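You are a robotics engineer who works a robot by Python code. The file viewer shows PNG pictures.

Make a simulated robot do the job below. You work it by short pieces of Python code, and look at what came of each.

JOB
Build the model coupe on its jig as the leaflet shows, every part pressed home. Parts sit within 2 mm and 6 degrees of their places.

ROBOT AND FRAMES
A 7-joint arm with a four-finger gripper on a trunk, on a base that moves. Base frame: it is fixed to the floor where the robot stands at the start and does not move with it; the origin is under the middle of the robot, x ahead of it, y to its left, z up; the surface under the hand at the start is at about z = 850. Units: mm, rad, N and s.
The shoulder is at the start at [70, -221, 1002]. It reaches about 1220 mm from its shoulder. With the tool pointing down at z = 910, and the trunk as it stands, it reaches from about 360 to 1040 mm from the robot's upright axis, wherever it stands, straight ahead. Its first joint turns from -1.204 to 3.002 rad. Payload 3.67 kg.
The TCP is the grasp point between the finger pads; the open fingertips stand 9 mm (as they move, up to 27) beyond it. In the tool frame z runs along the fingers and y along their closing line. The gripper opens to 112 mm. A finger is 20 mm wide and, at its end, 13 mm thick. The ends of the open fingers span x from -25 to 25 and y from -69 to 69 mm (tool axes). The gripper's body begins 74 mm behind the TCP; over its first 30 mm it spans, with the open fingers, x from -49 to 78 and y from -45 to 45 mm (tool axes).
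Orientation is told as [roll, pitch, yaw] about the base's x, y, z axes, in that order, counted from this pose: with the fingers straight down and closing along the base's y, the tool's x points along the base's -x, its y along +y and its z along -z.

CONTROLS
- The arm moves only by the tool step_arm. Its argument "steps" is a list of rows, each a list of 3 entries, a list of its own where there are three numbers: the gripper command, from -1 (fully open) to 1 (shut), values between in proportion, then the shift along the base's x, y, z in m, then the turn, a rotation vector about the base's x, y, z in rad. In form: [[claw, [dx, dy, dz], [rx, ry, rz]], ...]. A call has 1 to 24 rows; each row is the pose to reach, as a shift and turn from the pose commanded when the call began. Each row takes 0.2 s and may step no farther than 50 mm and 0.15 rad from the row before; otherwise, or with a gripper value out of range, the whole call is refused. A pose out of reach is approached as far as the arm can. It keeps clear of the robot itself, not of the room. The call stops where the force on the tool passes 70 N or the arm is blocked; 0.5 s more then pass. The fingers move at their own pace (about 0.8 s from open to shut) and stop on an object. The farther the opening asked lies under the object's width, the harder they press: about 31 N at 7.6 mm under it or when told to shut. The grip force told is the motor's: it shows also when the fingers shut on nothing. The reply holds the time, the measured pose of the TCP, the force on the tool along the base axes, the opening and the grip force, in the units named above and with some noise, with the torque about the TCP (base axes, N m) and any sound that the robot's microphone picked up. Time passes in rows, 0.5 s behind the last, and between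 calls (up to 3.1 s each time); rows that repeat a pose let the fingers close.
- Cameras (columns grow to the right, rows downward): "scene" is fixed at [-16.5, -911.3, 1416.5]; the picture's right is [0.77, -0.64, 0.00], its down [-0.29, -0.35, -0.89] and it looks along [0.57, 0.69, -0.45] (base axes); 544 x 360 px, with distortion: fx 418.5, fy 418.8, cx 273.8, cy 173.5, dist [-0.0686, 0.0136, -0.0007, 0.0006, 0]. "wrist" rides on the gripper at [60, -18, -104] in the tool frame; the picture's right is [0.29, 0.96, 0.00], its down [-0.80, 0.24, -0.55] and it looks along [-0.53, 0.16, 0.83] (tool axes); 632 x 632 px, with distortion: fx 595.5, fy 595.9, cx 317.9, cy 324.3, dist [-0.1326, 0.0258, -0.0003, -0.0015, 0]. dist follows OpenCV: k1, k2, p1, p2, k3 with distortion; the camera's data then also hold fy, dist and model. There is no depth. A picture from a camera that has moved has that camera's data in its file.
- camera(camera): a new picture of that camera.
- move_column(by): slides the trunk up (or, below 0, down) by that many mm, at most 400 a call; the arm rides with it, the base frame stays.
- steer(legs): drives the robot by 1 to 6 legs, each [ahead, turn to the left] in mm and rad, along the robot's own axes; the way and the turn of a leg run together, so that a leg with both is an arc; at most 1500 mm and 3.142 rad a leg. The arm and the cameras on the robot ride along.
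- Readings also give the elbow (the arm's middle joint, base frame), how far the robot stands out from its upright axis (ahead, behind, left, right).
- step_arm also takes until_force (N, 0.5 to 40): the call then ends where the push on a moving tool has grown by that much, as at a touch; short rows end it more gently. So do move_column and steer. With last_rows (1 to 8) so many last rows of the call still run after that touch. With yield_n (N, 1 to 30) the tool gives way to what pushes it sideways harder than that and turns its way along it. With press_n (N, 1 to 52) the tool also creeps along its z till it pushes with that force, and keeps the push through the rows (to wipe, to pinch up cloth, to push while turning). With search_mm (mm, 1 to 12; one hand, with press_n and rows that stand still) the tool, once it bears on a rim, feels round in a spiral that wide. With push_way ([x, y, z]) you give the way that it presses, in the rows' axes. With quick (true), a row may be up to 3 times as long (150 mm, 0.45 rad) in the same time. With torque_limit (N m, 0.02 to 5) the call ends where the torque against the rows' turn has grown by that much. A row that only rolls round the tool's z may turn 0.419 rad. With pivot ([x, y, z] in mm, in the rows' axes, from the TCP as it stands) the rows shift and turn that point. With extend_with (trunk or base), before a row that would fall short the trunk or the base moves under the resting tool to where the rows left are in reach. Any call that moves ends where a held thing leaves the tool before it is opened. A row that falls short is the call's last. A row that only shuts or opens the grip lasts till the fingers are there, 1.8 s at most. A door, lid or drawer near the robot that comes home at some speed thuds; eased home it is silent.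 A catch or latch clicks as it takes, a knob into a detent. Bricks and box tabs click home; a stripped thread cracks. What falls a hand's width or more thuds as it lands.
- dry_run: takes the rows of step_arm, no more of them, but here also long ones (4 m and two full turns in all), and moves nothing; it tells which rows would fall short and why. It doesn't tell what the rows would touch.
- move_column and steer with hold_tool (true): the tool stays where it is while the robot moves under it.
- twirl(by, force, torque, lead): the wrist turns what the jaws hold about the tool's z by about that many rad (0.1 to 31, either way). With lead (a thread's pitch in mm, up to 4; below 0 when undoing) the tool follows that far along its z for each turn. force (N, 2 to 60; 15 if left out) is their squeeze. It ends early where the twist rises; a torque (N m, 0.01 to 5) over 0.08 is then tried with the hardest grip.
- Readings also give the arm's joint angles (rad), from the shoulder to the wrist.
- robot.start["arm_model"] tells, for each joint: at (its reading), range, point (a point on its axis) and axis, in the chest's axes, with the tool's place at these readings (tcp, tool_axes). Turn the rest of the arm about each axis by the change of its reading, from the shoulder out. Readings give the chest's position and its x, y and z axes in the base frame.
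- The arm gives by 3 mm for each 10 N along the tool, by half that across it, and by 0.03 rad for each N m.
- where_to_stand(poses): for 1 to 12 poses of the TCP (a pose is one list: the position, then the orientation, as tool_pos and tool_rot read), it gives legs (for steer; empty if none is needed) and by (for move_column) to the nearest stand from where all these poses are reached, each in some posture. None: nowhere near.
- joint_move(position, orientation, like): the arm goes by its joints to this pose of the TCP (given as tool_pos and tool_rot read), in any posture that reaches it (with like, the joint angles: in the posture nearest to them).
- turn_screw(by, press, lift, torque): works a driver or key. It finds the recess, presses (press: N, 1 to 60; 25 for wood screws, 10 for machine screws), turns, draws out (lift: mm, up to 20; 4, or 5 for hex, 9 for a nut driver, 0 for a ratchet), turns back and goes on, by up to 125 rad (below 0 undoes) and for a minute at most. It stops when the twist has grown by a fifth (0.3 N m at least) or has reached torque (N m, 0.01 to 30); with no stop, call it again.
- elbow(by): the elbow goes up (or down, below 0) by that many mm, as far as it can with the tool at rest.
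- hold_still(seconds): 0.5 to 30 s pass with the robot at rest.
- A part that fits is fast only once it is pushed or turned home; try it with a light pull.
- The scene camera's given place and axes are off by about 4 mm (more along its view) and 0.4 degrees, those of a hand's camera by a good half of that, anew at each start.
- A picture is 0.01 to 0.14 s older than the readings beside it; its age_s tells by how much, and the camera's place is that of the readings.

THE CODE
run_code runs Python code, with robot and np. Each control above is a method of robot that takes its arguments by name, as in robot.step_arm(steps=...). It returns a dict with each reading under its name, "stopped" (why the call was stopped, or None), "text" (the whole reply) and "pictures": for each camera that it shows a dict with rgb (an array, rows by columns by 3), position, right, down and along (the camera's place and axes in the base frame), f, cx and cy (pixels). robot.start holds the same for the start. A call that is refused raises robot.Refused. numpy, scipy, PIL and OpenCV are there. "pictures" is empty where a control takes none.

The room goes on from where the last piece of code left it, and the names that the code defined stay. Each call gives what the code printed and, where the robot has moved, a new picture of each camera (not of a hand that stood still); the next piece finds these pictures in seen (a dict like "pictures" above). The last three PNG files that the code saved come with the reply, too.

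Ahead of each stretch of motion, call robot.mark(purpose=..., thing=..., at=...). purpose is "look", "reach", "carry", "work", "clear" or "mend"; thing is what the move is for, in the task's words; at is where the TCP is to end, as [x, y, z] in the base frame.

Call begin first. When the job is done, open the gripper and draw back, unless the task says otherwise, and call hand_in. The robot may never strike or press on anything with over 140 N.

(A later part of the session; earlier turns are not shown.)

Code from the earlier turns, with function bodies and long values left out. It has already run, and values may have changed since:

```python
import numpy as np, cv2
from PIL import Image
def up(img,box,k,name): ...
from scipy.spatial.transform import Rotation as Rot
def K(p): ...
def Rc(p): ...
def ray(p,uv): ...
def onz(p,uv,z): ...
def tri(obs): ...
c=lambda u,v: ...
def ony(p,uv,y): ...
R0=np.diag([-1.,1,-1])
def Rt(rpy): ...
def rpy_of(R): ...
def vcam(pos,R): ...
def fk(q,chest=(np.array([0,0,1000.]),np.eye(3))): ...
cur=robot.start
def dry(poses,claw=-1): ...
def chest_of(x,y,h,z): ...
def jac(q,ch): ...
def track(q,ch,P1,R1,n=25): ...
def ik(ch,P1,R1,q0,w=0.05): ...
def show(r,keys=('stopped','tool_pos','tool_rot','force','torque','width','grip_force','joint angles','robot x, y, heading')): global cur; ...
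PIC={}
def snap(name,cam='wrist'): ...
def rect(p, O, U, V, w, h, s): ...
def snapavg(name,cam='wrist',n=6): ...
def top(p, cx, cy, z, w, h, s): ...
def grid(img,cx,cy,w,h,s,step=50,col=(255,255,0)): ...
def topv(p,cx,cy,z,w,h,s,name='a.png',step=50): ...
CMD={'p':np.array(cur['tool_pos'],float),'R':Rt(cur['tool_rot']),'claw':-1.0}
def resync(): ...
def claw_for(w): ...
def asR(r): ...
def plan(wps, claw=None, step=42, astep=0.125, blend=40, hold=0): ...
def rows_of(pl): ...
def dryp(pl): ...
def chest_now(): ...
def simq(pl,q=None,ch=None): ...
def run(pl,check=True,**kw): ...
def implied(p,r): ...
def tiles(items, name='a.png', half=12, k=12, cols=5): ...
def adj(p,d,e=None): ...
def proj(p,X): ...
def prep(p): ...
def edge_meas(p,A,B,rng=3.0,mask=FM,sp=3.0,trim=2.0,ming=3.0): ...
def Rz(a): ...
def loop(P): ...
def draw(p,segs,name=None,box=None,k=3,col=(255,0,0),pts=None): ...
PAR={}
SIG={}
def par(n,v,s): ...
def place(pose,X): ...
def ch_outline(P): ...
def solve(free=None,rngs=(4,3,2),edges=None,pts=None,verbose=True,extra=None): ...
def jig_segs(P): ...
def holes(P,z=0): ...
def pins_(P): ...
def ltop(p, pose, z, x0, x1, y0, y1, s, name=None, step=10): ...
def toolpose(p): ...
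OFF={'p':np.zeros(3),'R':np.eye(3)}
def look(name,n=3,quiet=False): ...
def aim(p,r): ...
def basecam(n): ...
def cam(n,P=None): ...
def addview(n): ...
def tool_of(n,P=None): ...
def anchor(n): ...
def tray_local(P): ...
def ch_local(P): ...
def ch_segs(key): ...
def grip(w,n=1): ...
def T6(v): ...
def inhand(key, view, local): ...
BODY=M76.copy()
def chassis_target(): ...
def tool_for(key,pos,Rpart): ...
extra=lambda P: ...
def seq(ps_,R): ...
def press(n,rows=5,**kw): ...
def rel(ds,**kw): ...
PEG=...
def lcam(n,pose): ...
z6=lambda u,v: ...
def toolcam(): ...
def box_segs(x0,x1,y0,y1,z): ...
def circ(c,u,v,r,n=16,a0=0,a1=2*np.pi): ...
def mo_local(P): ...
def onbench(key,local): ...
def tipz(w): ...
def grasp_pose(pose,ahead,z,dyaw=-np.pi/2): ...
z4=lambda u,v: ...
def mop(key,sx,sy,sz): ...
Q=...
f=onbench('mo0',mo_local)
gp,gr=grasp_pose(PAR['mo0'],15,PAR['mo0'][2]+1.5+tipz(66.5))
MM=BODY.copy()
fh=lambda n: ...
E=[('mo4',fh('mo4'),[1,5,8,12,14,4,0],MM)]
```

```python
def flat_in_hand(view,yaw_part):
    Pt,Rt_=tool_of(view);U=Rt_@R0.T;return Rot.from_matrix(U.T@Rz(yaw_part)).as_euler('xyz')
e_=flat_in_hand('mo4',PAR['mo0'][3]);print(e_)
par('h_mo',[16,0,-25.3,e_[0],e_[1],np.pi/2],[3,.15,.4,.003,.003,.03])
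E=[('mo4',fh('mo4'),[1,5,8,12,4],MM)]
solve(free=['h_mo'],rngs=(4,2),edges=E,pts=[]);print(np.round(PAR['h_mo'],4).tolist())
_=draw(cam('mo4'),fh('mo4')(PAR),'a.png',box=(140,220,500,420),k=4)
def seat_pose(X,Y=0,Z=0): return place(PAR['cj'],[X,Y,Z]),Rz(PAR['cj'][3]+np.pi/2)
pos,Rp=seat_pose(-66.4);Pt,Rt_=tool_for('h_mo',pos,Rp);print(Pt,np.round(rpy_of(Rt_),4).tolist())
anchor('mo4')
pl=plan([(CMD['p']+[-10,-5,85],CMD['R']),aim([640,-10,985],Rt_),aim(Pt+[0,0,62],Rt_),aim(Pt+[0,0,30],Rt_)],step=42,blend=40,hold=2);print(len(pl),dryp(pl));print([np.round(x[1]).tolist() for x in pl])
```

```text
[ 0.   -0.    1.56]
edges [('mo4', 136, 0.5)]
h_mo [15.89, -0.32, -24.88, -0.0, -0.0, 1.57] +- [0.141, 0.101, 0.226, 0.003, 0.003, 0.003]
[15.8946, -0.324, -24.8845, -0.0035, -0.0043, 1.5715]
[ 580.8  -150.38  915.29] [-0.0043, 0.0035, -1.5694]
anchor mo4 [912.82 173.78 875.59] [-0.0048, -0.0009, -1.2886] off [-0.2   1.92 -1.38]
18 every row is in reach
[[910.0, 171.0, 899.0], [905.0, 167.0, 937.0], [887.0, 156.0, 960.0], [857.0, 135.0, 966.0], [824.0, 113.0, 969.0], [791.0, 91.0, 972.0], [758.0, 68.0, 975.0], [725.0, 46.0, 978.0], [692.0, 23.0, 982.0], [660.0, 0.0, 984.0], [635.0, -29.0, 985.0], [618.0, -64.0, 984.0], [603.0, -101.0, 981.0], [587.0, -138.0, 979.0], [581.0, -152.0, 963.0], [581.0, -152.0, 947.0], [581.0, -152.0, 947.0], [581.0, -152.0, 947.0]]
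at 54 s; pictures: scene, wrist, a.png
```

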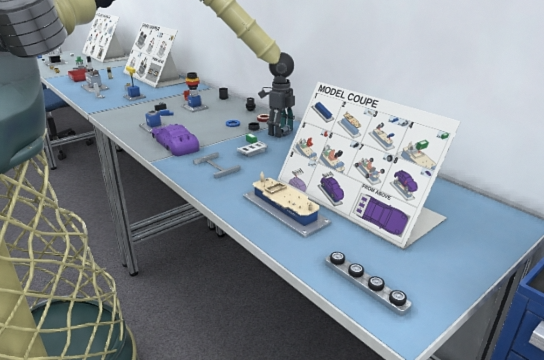

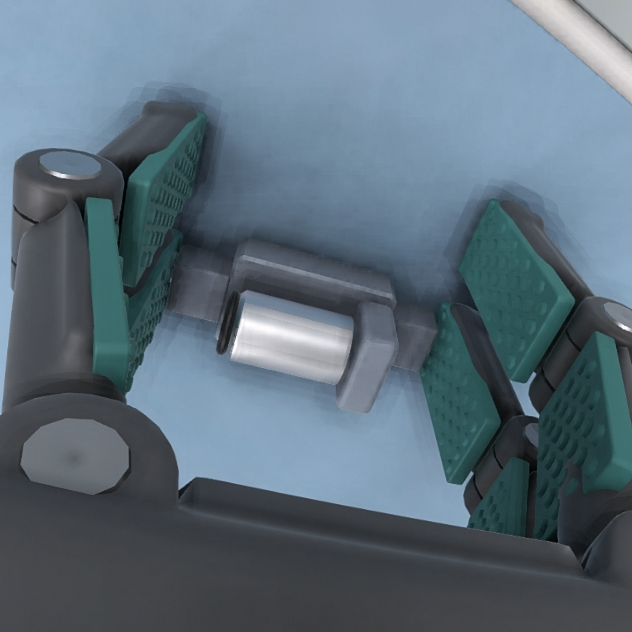

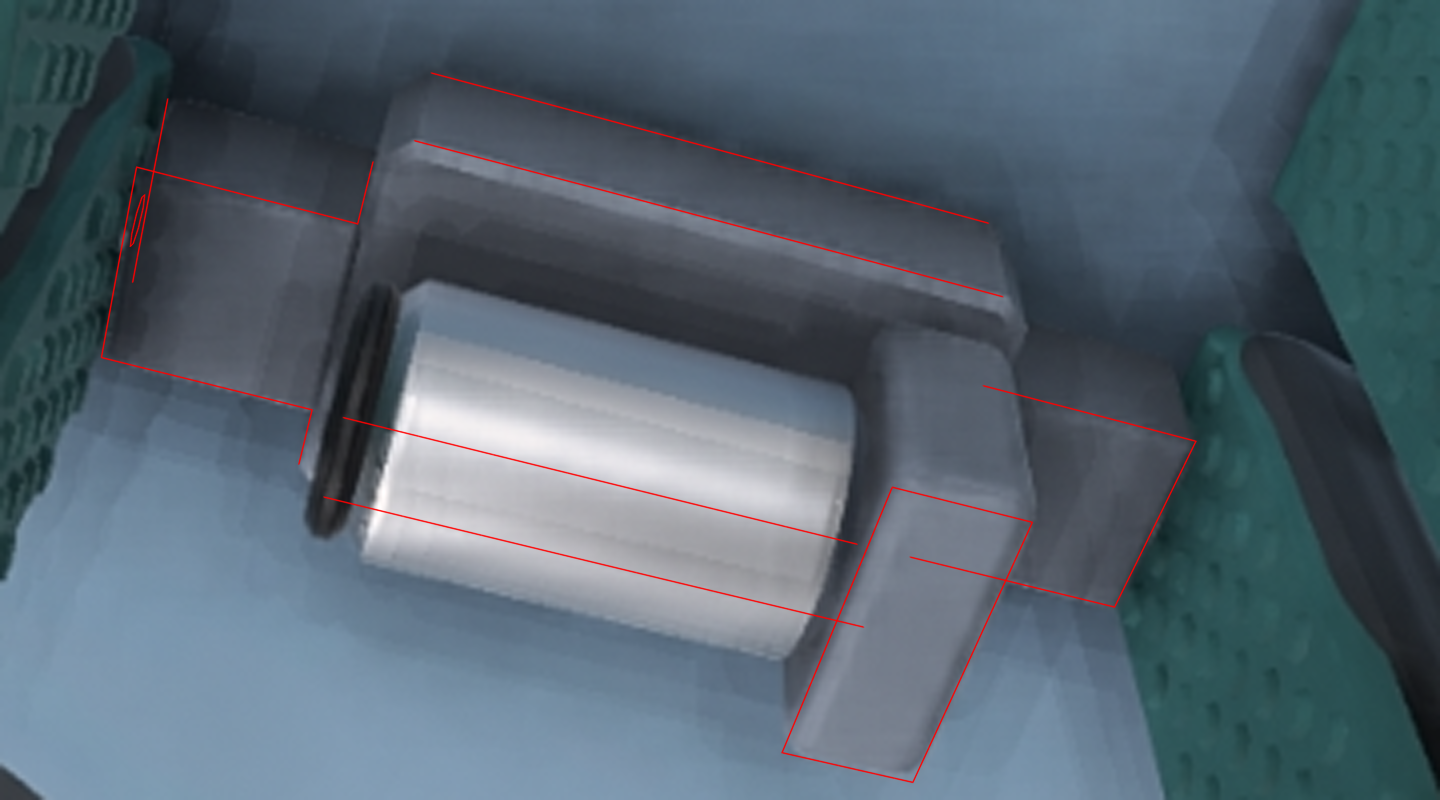

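```python
robot.mark(purpose='carry',thing='rear axle with motor',at=Pt.round(1).tolist())
run(pl)
p=look('mo5')
def pegs(): return [place(PAR['cj'],X) for X in PEG.values()]
PEG={'rR':[-66.4,-13,6.3],'rL':[-66.4,13,6.3],'sR':[8.6,-9,3.55],'sL':[8.6,9,3.55],'dR':[34.6,-16,6.1],'dL':[34.6,16,6.1],'fR':[67.7,-13,6.1],'fL':[67.7,13,6.1],'pR':[-92.15,0,30.8],'pF':[90.3,0,21.5]}
_=draw(cam('mo5'),list(ch_segs('cj')(PAR))+jig_segs(PAR)[4:]+list(fh('mo5')(PAR)),'a.png',k=2,pts=pegs())
```

```text
stopped: None; tool_pos: [581.3, -151.0, 946.8]; tool_rot: [0.001, 0.006, -1.569]; force: [-0.5, 0.4, -1.3]; torque: [0.0, 0.0, -0.04]; width: 68.2; grip_force: 30.4; joint angles: [2.342, 0.546, -1.051, 2.149, 1.279, -0.485, -0.22]; robot x, y, heading: [-3.7, 325.7, 0.532]
  >> mean force: [-0.24, 0.28, -0.68] | joints allow a turn about the tool's z of: [3.316, -4.538]
  err vs cmd [0.3  1.3  0.13] [2.  2.5 2.3] mrad
mo5 cam-implied tool [ 581.2  -150.08  944.09] [-0.0012, 0.0048, -1.5704] - cmd [ 0.19  2.21 -2.59] [0.9 4.8 0.9] - reading [-0.1   0.92 -2.71]
at 58 s; pictures: scene, wrist, a.png
```

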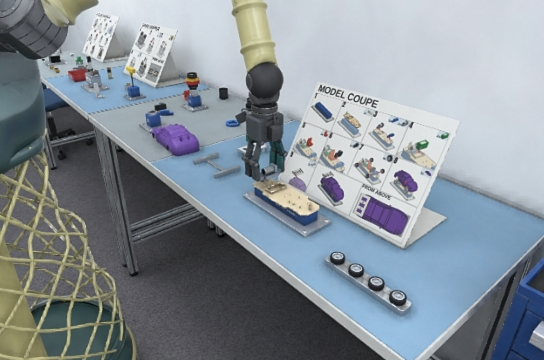

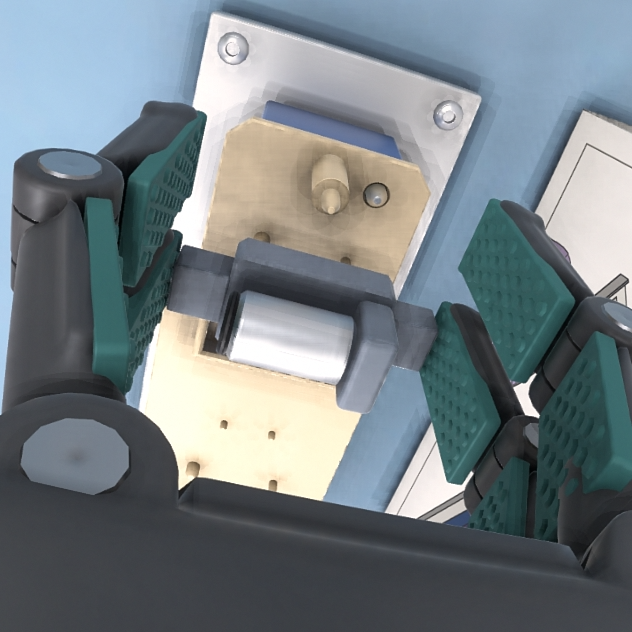

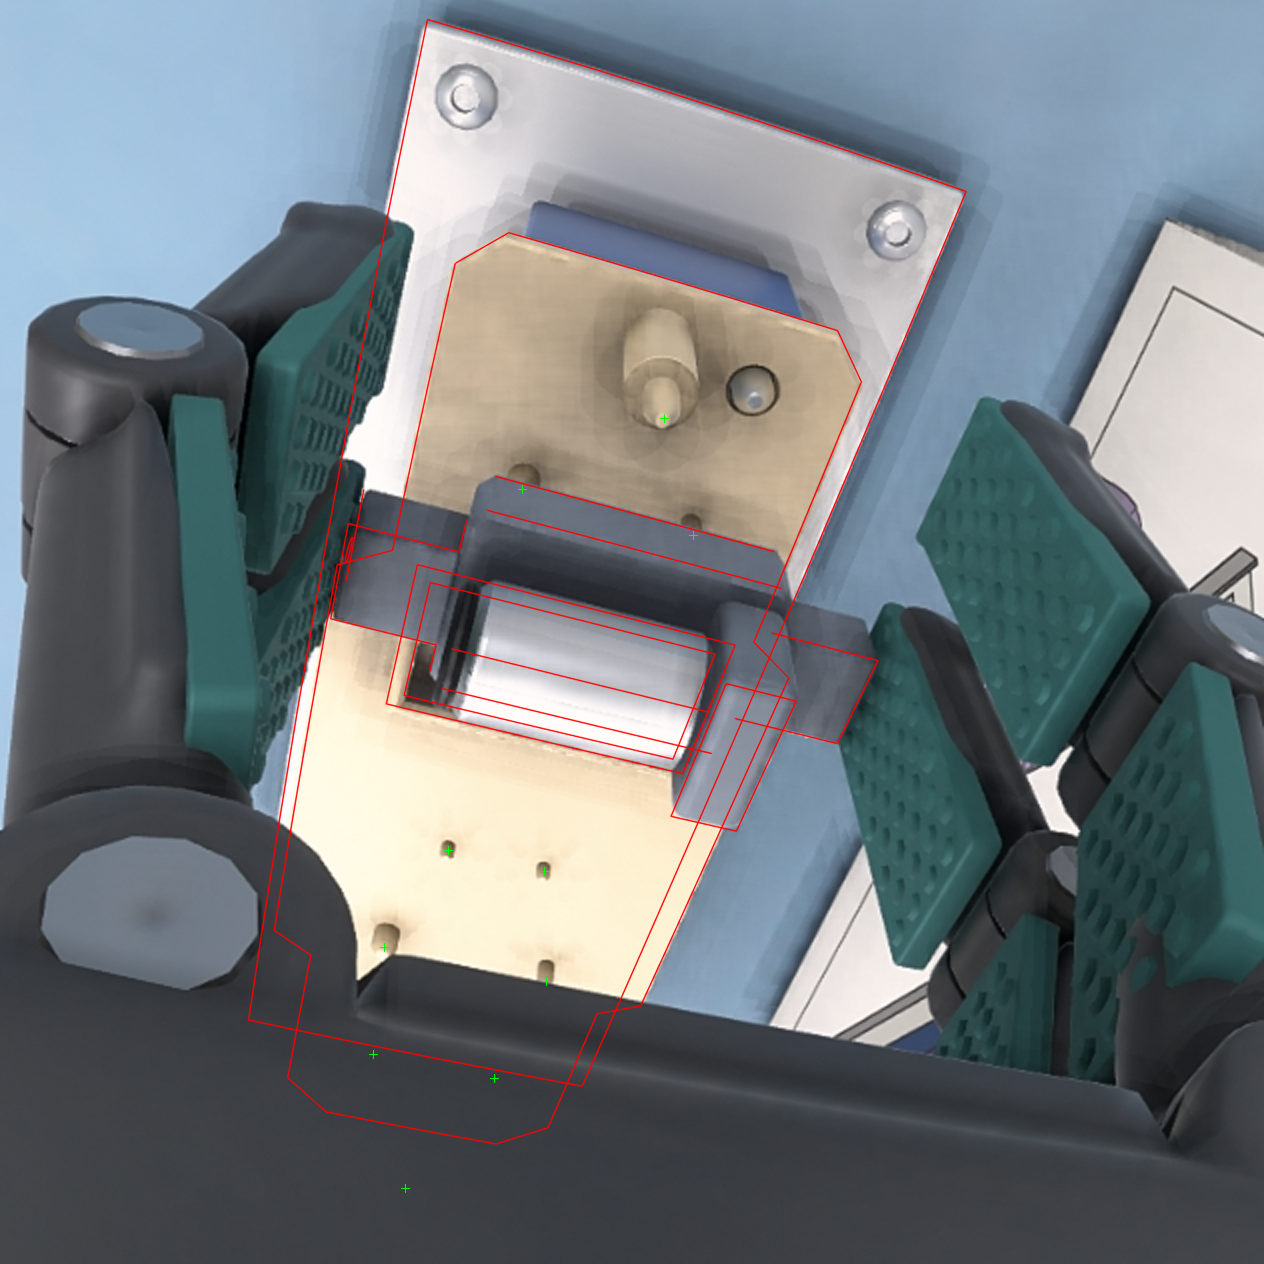

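```python
def mkmask(*polys):
    m=BODY.copy()
    for q in polys: cv2.fillPoly(m,[np.array(q,np.int32)],1)
    return m
F68=[[(0,95),(150,95),(212,108),(200,200),(187,232),(170,310),(132,400),(0,400)],[(492,192),(632,192),(632,632),(445,500),(412,365),(438,298),(455,268)]]
MMO=mkmask(*F68,[(170,236),(245,230),(400,272),(445,305),(420,380),(372,420),(330,410),(215,365),(160,315)])
def locate(n,mask,ch_idx=(0,1,2,3,4,5,6,7,8,9,10,11,12,13,14),jig_idx=(5,6,7,4),rngs=(6,3,2),pts=(),ex=()):
    E=[(n,ch_segs('cj'),list(ch_idx),mask),(n,jig_segs,list(jig_idx),mask)]+list(ex)
    solve(free=['e_'+n],rngs=rngs,edges=[e for e in E if len(e[2])],pts=list(pts));anchor(n)
    print('  vs reading',tool_of(n)[0]-PIC[n]['reading'][0],'vs cam',tool_of(n)[0]-toolpose(PIC[n])[0])
mm=MMO.copy();mm[300:,350:]=1
locate('mo5',mm,ch_idx=(0,1,3,11,13,14,15),jig_idx=(5,6,7))
print('target',Pt,np.round(rpy_of(Rt_),4).tolist())
run(plan([aim(Pt+[0,0,9.5],Rt_)],step=9,hold=2))
p=look('mo6')
locate('mo6',mm,ch_idx=(0,1,3,11,13,14,15),jig_idx=(5,6,7))
_=draw(cam('mo6'),list(ch_segs('cj')(PAR))+jig_segs(PAR)[4:],'a.png',k=2,pts=pegs())
```

```text
edges [('mo5', 171, 0.28), ('mo5', 156, 0.32)]
anchor mo5 [ 581.37 -151.07  944.89] [0.0011, 0.0058, -1.5693] off [ 0.37  1.23 -1.78]
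  vs reading [ 0.07 -0.07 -1.91] vs cam [ 0.18 -0.98  0.8 ]
target [ 580.8  -150.38  915.29] [-0.0043, 0.0035, -1.5694]
stopped: None; tool_pos: [580.9, -150.2, 925.0]; tool_rot: [-0.006, 0.0, -1.571]; force: [0.0, 0.0, -0.9]; torque: [0.01, 0.01, 0.0]; width: 68.2; grip_force: 31.3; joint angles: [2.332, 0.581, -1.016, 2.14, 1.306, -0.442, -0.243]; robot x, y, heading: [-3.7, 325.7, 0.533]
  >> mean force: [-0.17, 0.04, -0.5] | joints allow a turn about the tool's z of: [3.316, -4.712]
  err vs cmd [ 0.47  1.41 -1.57] [-1.7  4.2  0.4] mrad
mo6 cam-implied tool [ 580.23 -149.68  925.34] [-0.0067, -0.0009, -1.5702] - cmd [-0.19  1.93 -1.23] [-2.6  4.8  1.1] - reading [-0.67  0.52  0.34]
edges [('mo6', 145, 0.18), ('mo6', 161, 0.21)]
anchor mo6 [ 580.77 -149.78  924.66] [-0.0056, -0.0005, -1.5707] off [ 0.34  1.83 -1.92]
  vs reading [-0.13  0.42 -0.34] vs cam [ 0.53 -0.09 -0.68]
at 60 s; pictures: scene, wrist, a.png
```

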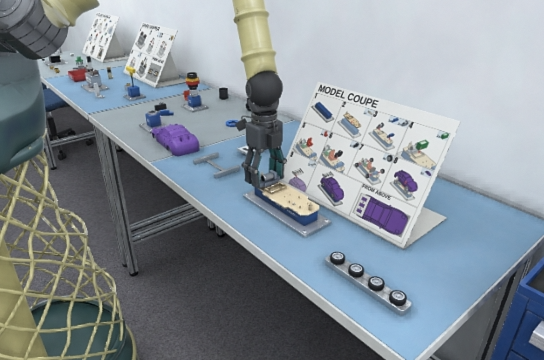

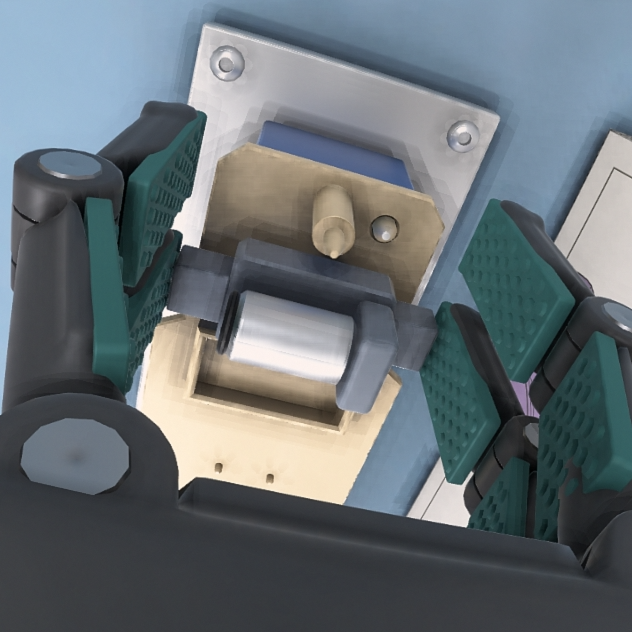

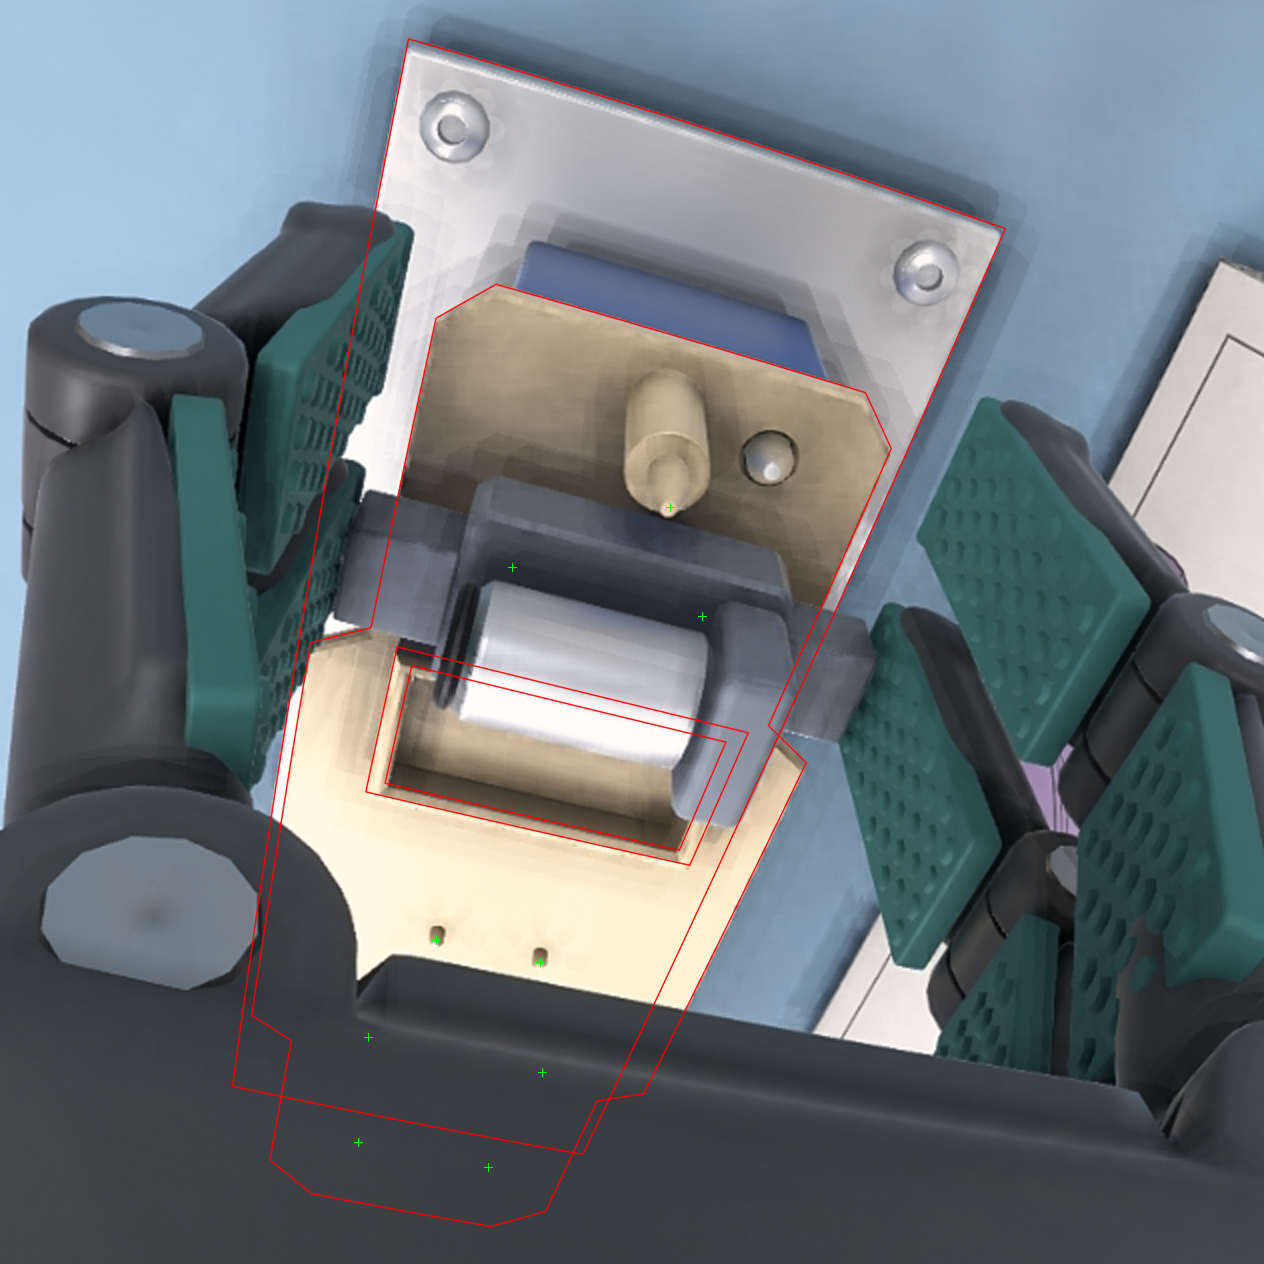

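```python
def ch_sil(key,n):
    cpos=lcam(n,PAR[key])['position'];S=np.array(ch_local(PAR));dz=np.zeros((len(S),1,3))
    for i in range(16):
        A,B=S[i];nr=np.array([-(B-A)[1],(B-A)[0]])
        if nr@(cpos[:2]-A[:2])>0: dz[i,0,2]=-4
    return lambda P: place(P[key],np.array(ch_local(P))+dz)
def locate(n,mask,ch_idx=tuple(range(16)),jig_idx=(5,6,7,4),rngs=(6,3,2),pts=(),ex=(),free=()):
    E=[(n,ch_sil('cj',n),list(ch_idx),mask),(n,jig_segs,list(jig_idx),mask)]+list(ex)
    solve(free=['e_'+n]+list(free),rngs=rngs,edges=[e for e in E if len(e[2])],pts=list(pts));anchor(n)
    print('  vs reading',tool_of(n)[0]-PIC[n]['reading'][0],'vs cam',tool_of(n)[0]-toolpose(PIC[n])[0])
def pegpt(k): return lambda P: place(P['cj'],PEG[k])
locate('mo6',mm,ch_idx=(0,1,3,11,13,14,15),jig_idx=(5,6,7))
tiles([(k,p,proj(cam('mo6'),pegpt(k)(PAR))[0]) for k in ('pR','sR','sL')]+[('pin',p,proj(cam('mo6'),pins_(PAR)[0])[0])]+[(k,PIC['mo5'],proj(cam('mo5'),pegpt(k)(PAR))[0]) for k in ('rR',)],half=12,k=12)
print(Pt)
```

```text
edges [('mo6', 140, 0.51), ('mo6', 171, 0.51)]
anchor mo6 [ 580.66 -148.79  924.4 ] [-0.0043, -0.0006, -1.5705] off [ 0.23  2.82 -2.17]
  vs reading [-0.24  1.41 -0.6 ] vs cam [ 0.42  0.89 -0.94]
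[ 580.8  -150.38  915.29]
at 60 s; pictures: a.png
```

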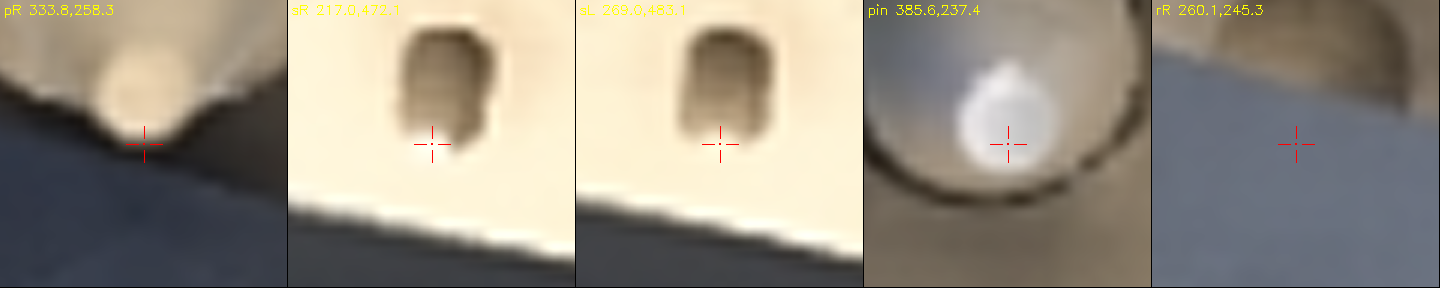

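```python
def cj_(S): return list(place(PAR['cj'],np.array(S)))
ex=cj_(circ([*holes(PAR)[0][:2],0],[1,0,0],[0,1,0],3.3)+circ([-92.15,0,0],[1,0,0],[0,1,0],4.7))
a=draw(cam('mo6'),list(ch_segs('cj')(PAR))+ex,box=(210,120,460,270),k=6,pts=pegs())
b=draw(cam('mo6'),list(ch_segs('cj')(PAR))+ex,box=(150,300,400,440),k=6,pts=pegs())
Image.fromarray(np.vstack([a,b])).save('a.png')
```

```text
at 60 s; pictures: a.png
```

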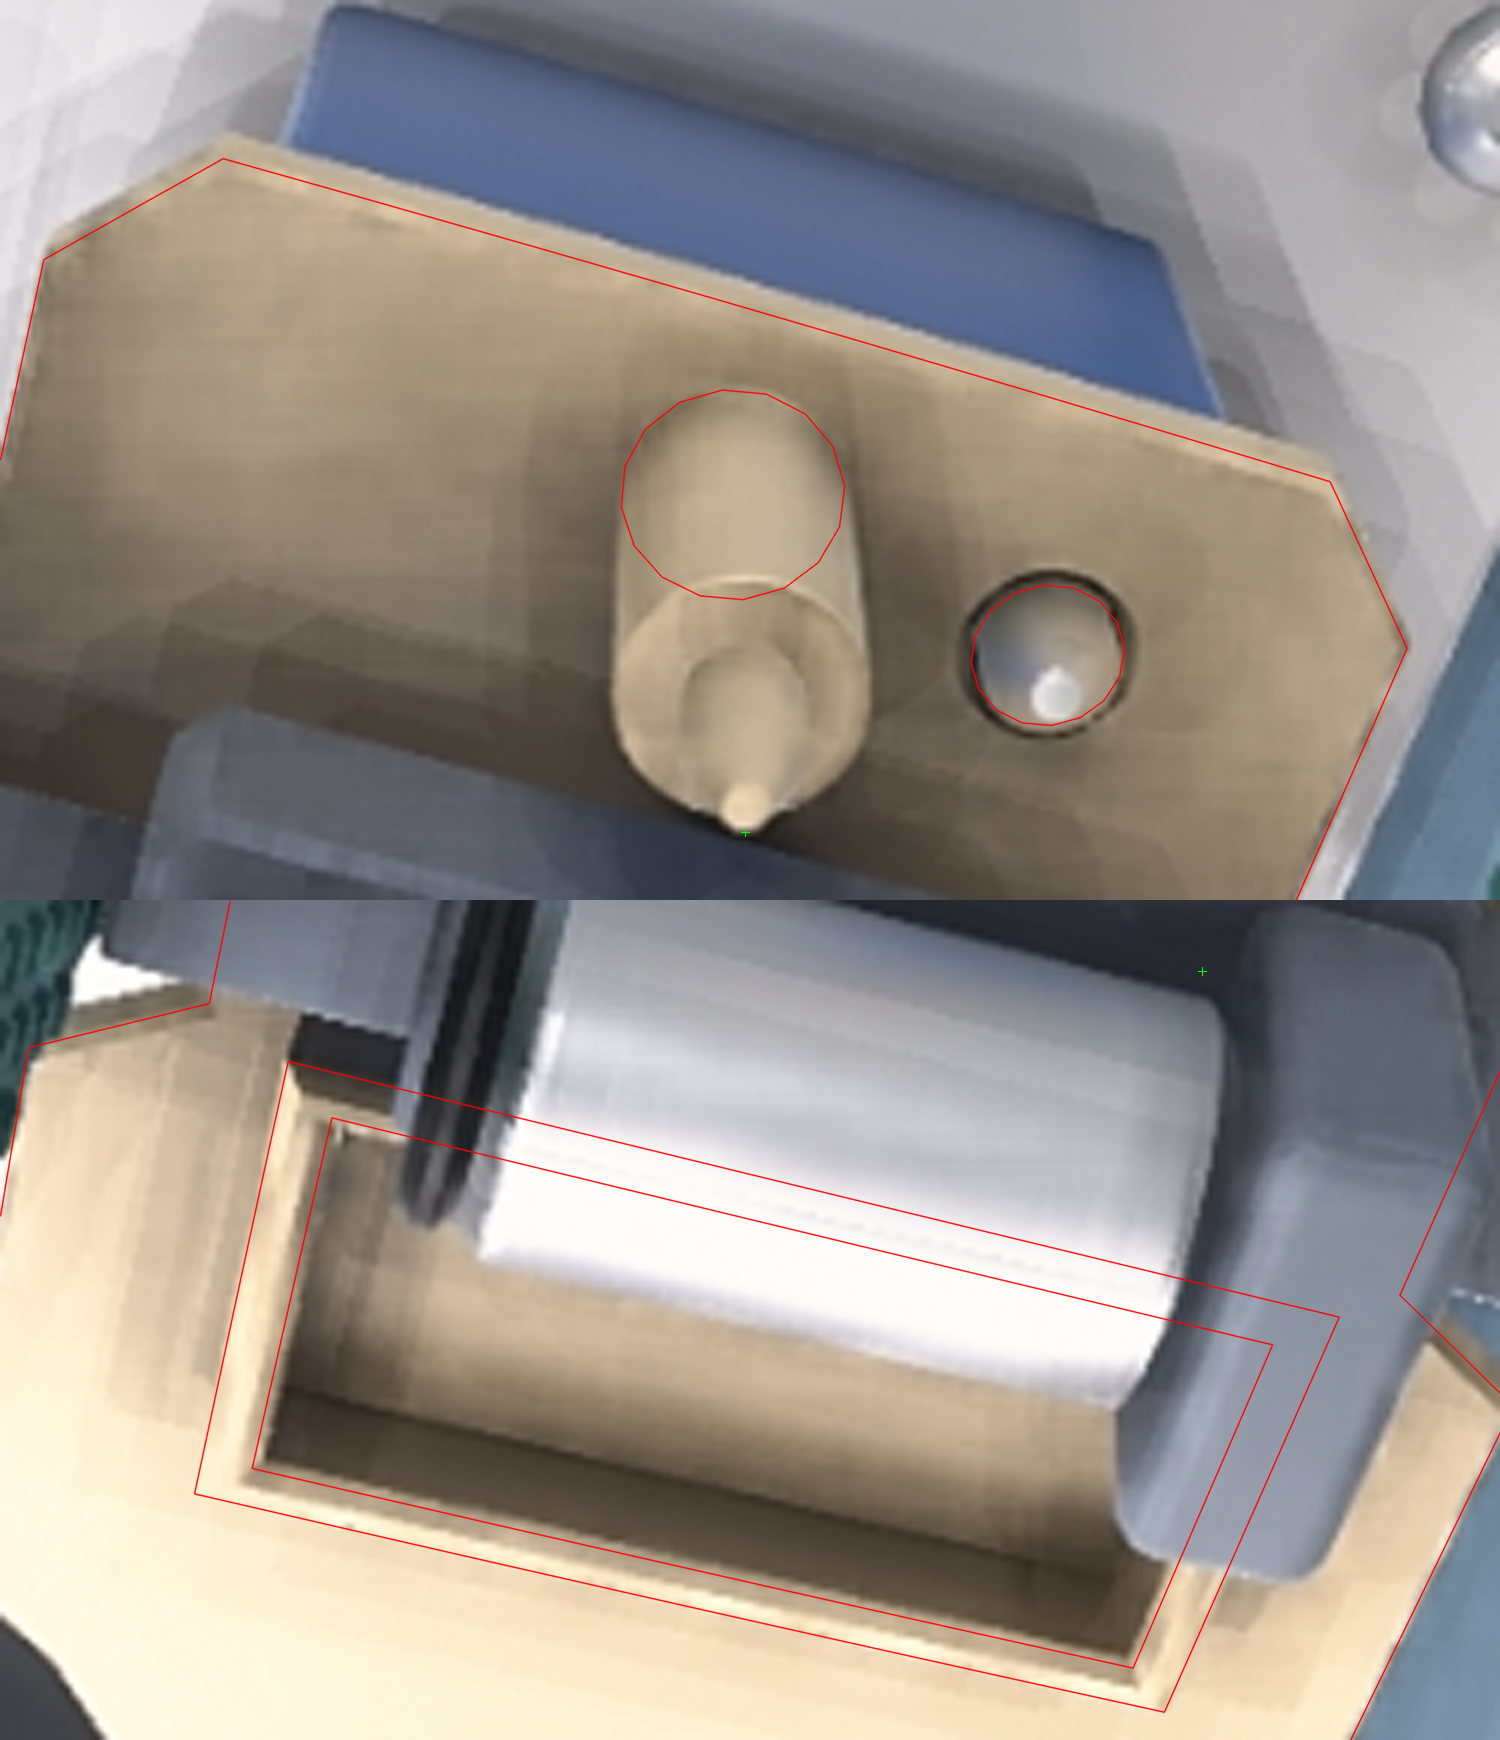

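```python
PEG['pR']=[-92.15,0,28.8]
robot.mark(purpose='work',thing='rear axle with motor',at=Pt.round(1).tolist())
a_=aim(Pt,Rt_);print(a_[0]-CMD['p'])
def down(a_,zs,F):
    pl=seq([a_[0]+[0,0,z] for z in zs],a_[1]);r=robot.step_arm(steps=rows_of(pl),until_force=F);show(r)
    CMD['p'],CMD['R']=pl[-1][1].copy(),pl[-1][2].copy()
    if r['stopped']: CMD['p'][2]=r['tool_pos'][2]-OFF['p'][2]
    return r
r=down(a_,(8.5,8,7,5.5,4,2.5,1,-1,-3),6)
p=look('mo7')
locate('mo7',mm,ch_idx=(0,1,3,11,13,14,15),jig_idx=(5,6,7));print(Pt)
```

```text
[ 0.14 -1.59 -9.11]
stopped: stopped in row 6: the force on the tool changed by as much as was asked; the commanded pose now lies on the row's line, as far along as the tool got; tool_pos: [579.7, -149.9, 920.4]; tool_rot: [-0.001, 0.007, -1.569]; force: [-1.4, 2.1, 2.2]; torque: [0.02, 0.02, 0.0]; width: 68.2; grip_force: 30.9; joint angles: [2.339, 0.595, -1.012, 2.136, 1.311, -0.436, -0.255]; robot x, y, heading: [-3.7, 325.7, 0.532]
  >> joints allow a turn about the tool's z of: [3.316, -4.712] | stopped in row 6: the force on the tool changed by as much as was asked; the commanded pose now lies on the row's line, as far along as the tool got
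mo7 cam-implied tool [ 580.04 -150.16  920.07] [-0.0016, 0.0068, -1.5689] - cmd [-0.53  3.05 -2.51] [ 0.9 -0.2  1.4] - reading [ 0.34 -0.26 -0.33]
edges [('mo7', 131, 0.71), ('mo7', 169, 0.57)]
anchor mo7 [ 580.22 -149.28  920.12] [-0.0006, 0.0068, -1.5703] off [-0.35  3.92 -2.46]
  vs reading [ 0.52  0.62 -0.28] vs cam [0.18 0.88 0.05]
[ 580.8  -150.38  915.29]
at 61 s; pictures: scene, wrist
```

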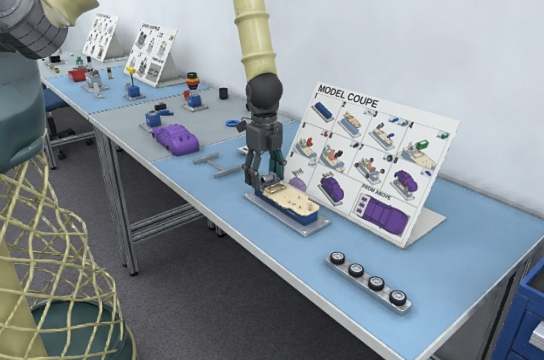

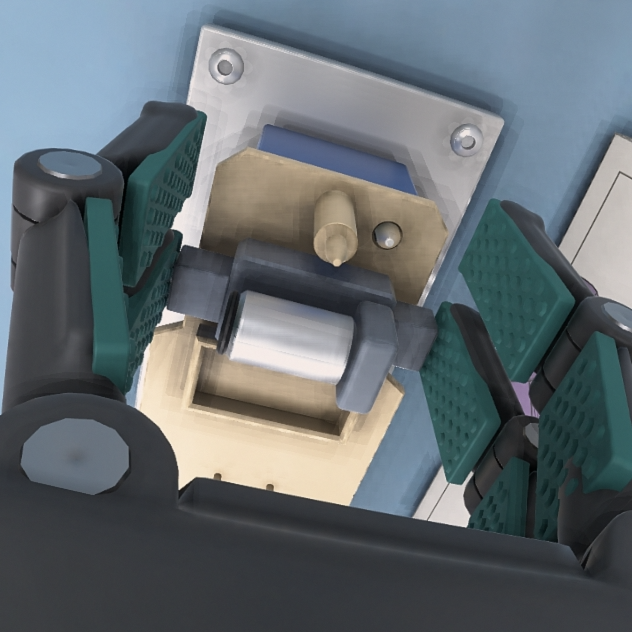

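```python
def pressv(n,ds,**kw):
    z0=cur['tool_pos'][2]
    r=robot.step_arm(steps=[[CMD['claw'],(np.array(d,float)/1000).tolist(),[0,0,0]] for d in ds],press_n=n,**kw);show(r)
    CMD['p']=CMD['p']+np.array(ds[-1],float);CMD['p'][2]=r['tool_pos'][2]-OFF['p'][2];return r
r=pressv(14,[[-.4,1.2,0]]*7)
p=look('mo8')
locate('mo8',mm,ch_idx=(0,1,3,11,13,14,15),jig_idx=(5,6,7));print(Pt)
```

```text
stopped: None; tool_pos: [579.9, -150.6, 919.2]; tool_rot: [-0.001, 0.003, -1.569]; force: [2.4, 1.5, 13.0]; torque: [-0.14, 0.09, 0.02]; width: 68.2; grip_force: 30.2; joint angles: [2.339, 0.599, -1.007, 2.136, 1.316, -0.426, -0.26]; robot x, y, heading: [-3.7, 325.7, 0.533]
  >> mean force: [1.65, 0.16, 11.3] | joints allow a turn about the tool's z of: [3.316, -4.712] | heard: snap
mo8 cam-implied tool [ 580.13 -150.58  919.82] [-0.0017, 0.0009, -1.569] - cmd [-0.04  1.43 -1.84] [-5.  -0.2  1.3] - reading [0.23 0.02 0.62]
edges [('mo8', 63, 0.23), ('mo8', 162, 0.74)]
anchor mo8 [ 580.31 -149.62  919.38] [-0.0038, 0.0005, -1.5681] off [ 0.13  2.38 -2.27]
  vs reading [0.41 0.98 0.18] vs cam [ 0.17  0.96 -0.44]
[ 580.8  -150.38  915.29]
at 63 s; pictures: scene, wrist
```

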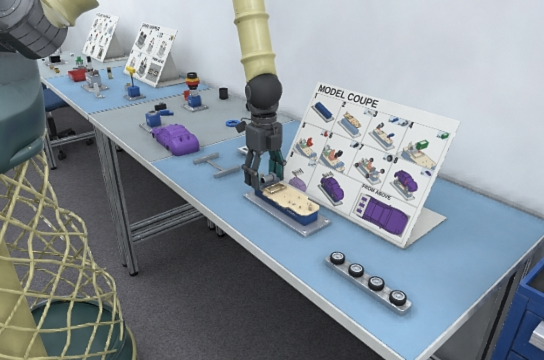

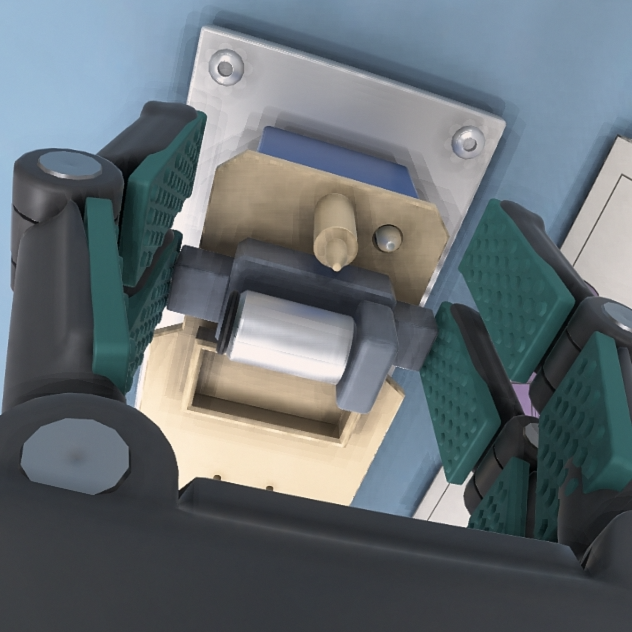

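```python
SIG['mo0'][2]=10;SIG['mos'][:]=[3,1,1,2,1,3,3,1,2,1,1]
f=onbench('mo0',mo_local)
E=[('mo1',f,[0,2,8,9,10,11],BODY,0.5),('mo2',f,[0,1,4,5,8,12],BODY),('mo3',f,[0,1,4,5,8,12],BODY)]
solve(free=['mo0','mos','e_mo1','e_mo2','e_mo3'],rngs=(3,2),edges=E,pts=Q,verbose=2)
print(tri([(cam('leaf0'),(253.5,118)),(cam('W0'),(212,231))]))
up(PIC['mo8']['rgb'],(150,210,470,440),5,'a.png')
S2=snapavg('s2','scene',6);up(S2['rgb'],(235,160,330,235),14,'b.png')
```

```text
edges [('mo1', 81, 0.52), ('mo2', 123, 0.29), ('mo3', 143, 0.27)]
pts [('mo2', [-0.5, -0.6]), ('mo2', [-0.8, 0.4]), ('mo2', [0.3, -0.3]), ('mo2', [0.1, 0.8]), ('mo2', [-0.1, -0.8]), ('mo2', [0.3, 0.8]), ('mo1', [-0.4, -0.4]), ('mo1', [0.5, 0.4]), ('mo1', [-0.6, 0.2]), ('mo1', [0.6, 1.3])]
mo0 [917.5328, 158.9918, 851.9083, 0.2752] +- [0.419, 0.364, 0.855, 0.001]
mos [32.89, 6.78, 8.95, 19.74, 13.11, 11.0, 18.99, 10.0, 28.0, 5.0, 2.3] +- [0.179, 0.058, 0.139, 0.162, 0.078, 3.0, 3.0, 1.0, 2.0, 1.0, 1.0]
e_mo1 [0.32, 0.62, -0.78, 0.8, -0.17, -0.33] +- [0.401, 0.413, 0.473, 1.146, 1.124, 1.138]
e_mo2 [0.18, -0.65, 0.9, -0.84, -0.15, 0.18] +- [0.357, 0.343, 0.37, 1.133, 1.139, 1.018]
e_mo3 [-0.27, 0.37, 0.11, -0.03, -0.03, 0.14] +- [0.356, 0.356, 0.342, 1.148, 1.154, 1.005]
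(array([ 672.05, -524.55,  850.8 ]), [array([-0.3, -0.1]), array([0.4, 0.2])])
pos spread [0. 0. 0.]
at 63 s; pictures: a.png, b.png
```

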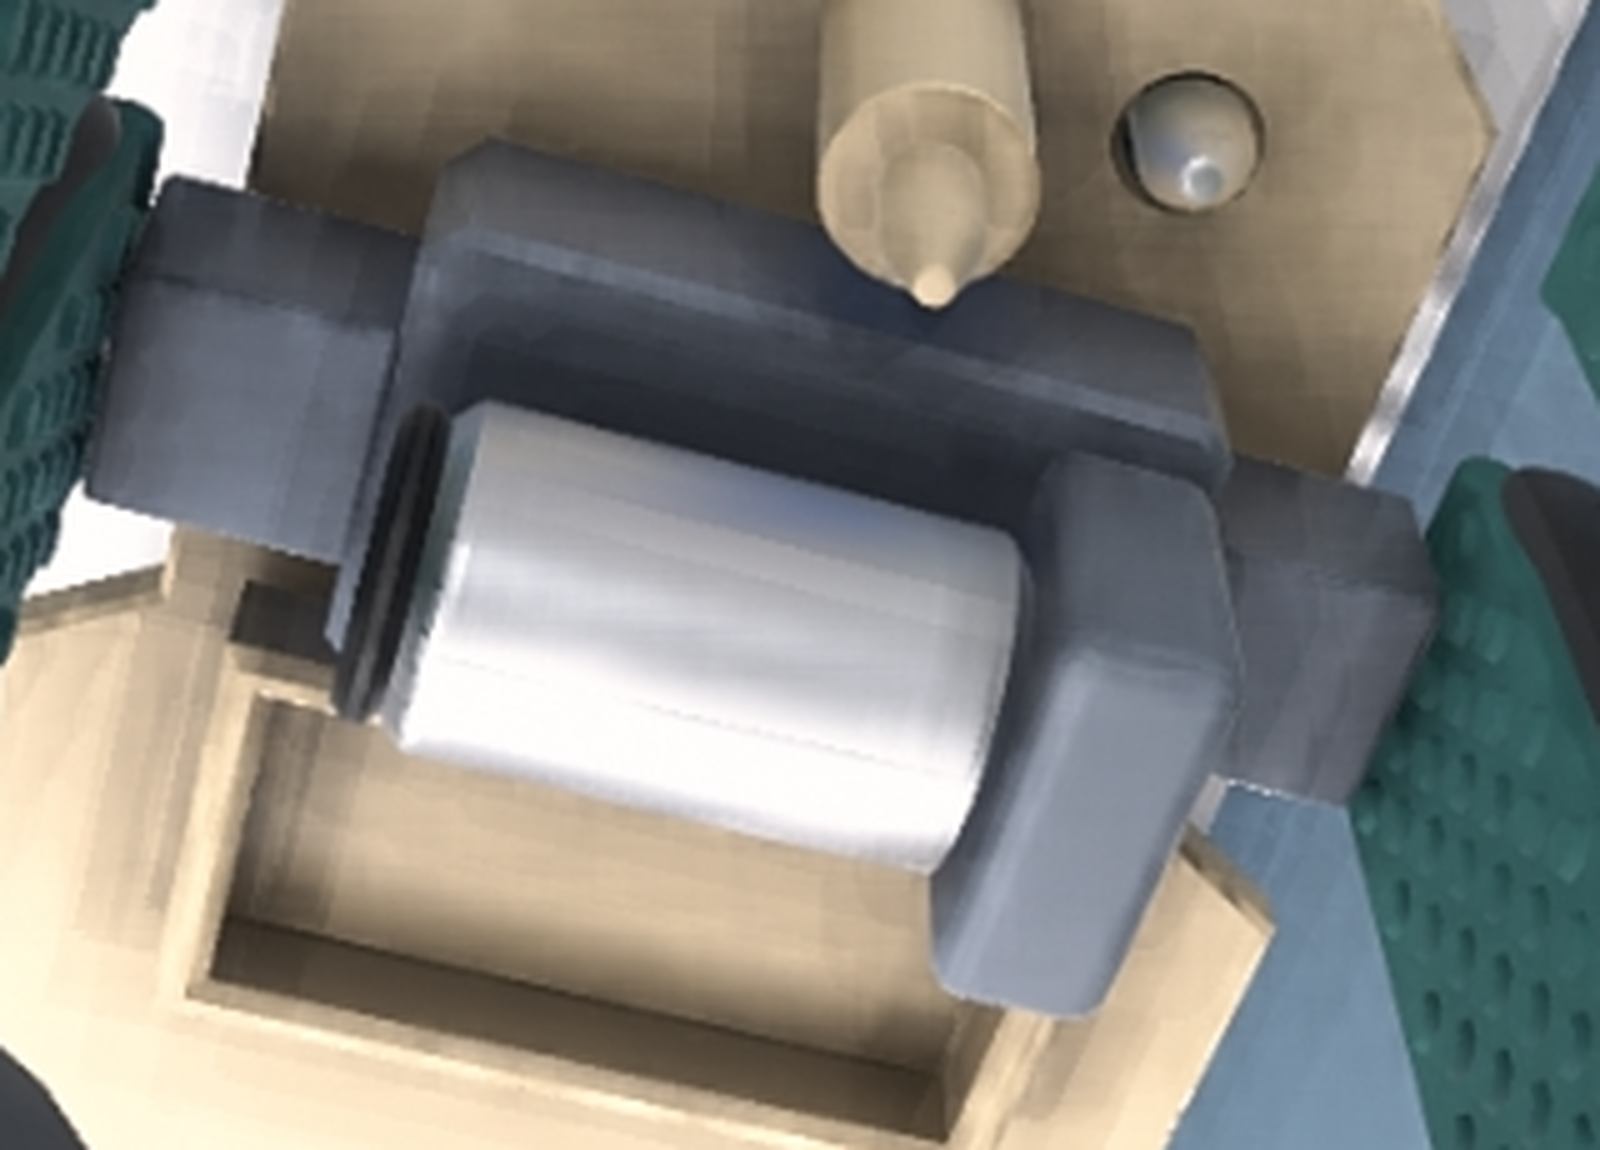

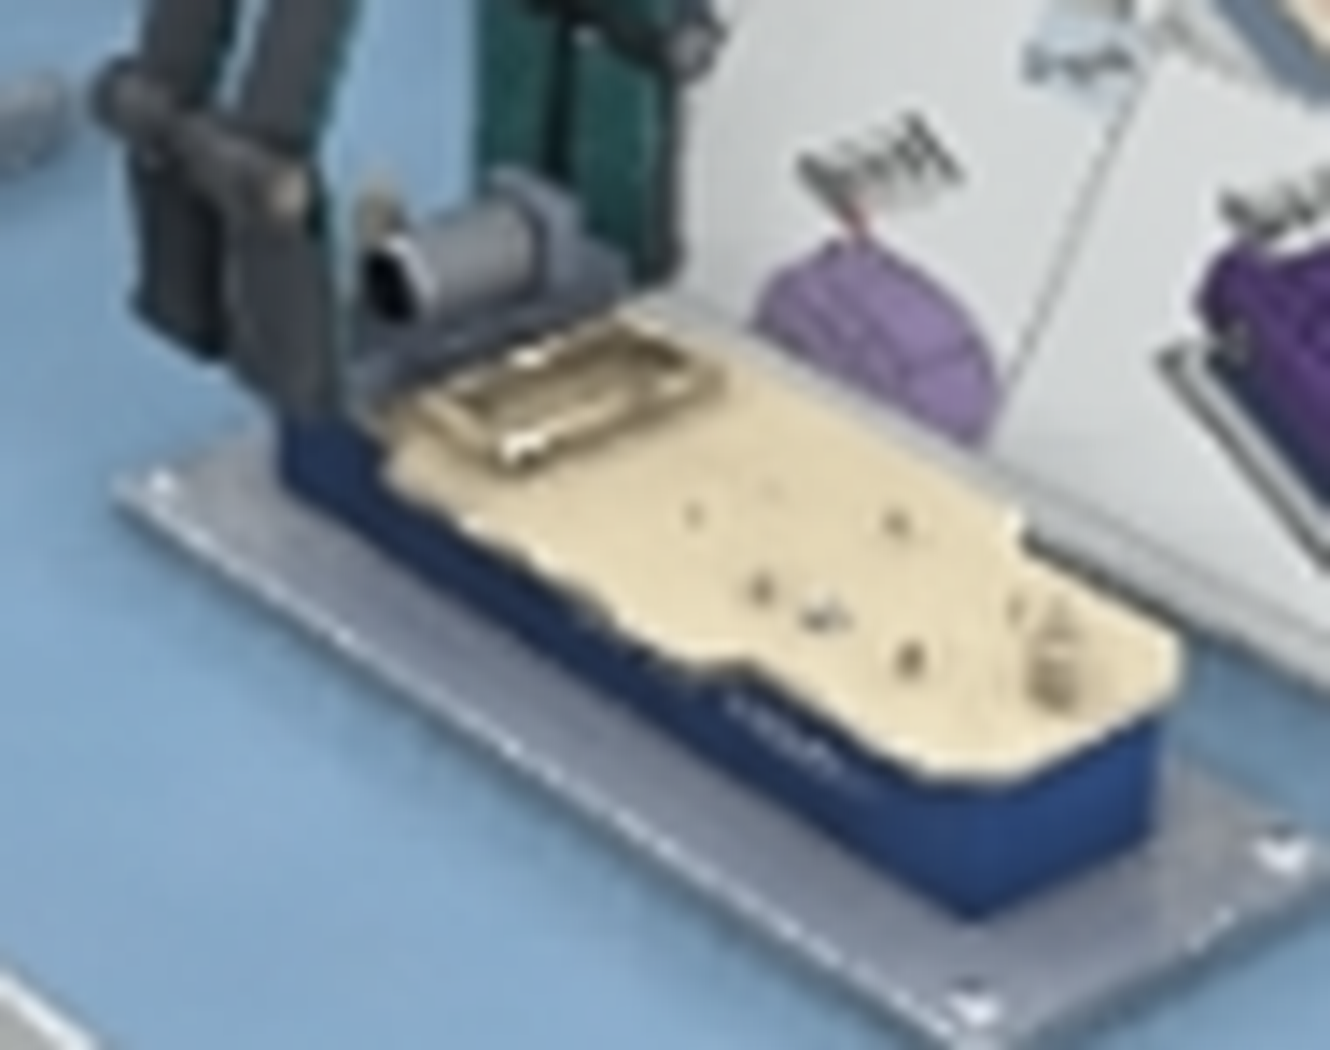

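```python
r=pressv(24,[[0,0,0]]*7)
p=look('mo9')
locate('mo9',mm,ch_idx=(0,1,3,11,13,14,15),jig_idx=(5,6,7))
up(p['rgb'],(150,210,470,440),4,'a.png')
```

```text
stopped: None; tool_pos: [579.3, -149.3, 920.3]; tool_rot: [0.005, -0.006, -1.57]; force: [2.2, 0.0, 21.7]; torque: [-0.37, -0.03, 0.03]; width: 68.2; grip_force: 30.7; joint angles: [2.346, 0.604, -1.004, 2.138, 1.332, -0.408, -0.276]; robot x, y, heading: [-3.7, 325.7, 0.533]
  >> mean force: [1.75, 0.97, 20.51] | joints allow a turn about the tool's z of: [3.316, -4.887]
mo9 cam-implied tool [ 580.58 -150.61  917.56] [0.0004, -0.0091, -1.5685] - cmd [ 0.41  1.39 -5.01] [-14.9  -2.2   1.7] - reading [ 1.28 -1.31 -2.74]
edges [('mo9', 71, 0.37), ('mo9', 149, 0.48)]
anchor mo9 [ 580.09 -148.67  917.84] [0.002, -0.0075, -1.5692] off [-0.08  3.33 -4.74]
  vs reading [ 0.79  0.63 -2.46] vs cam [-0.49  1.94  0.28]
at 65 s; pictures: scene, wrist, a.png
```

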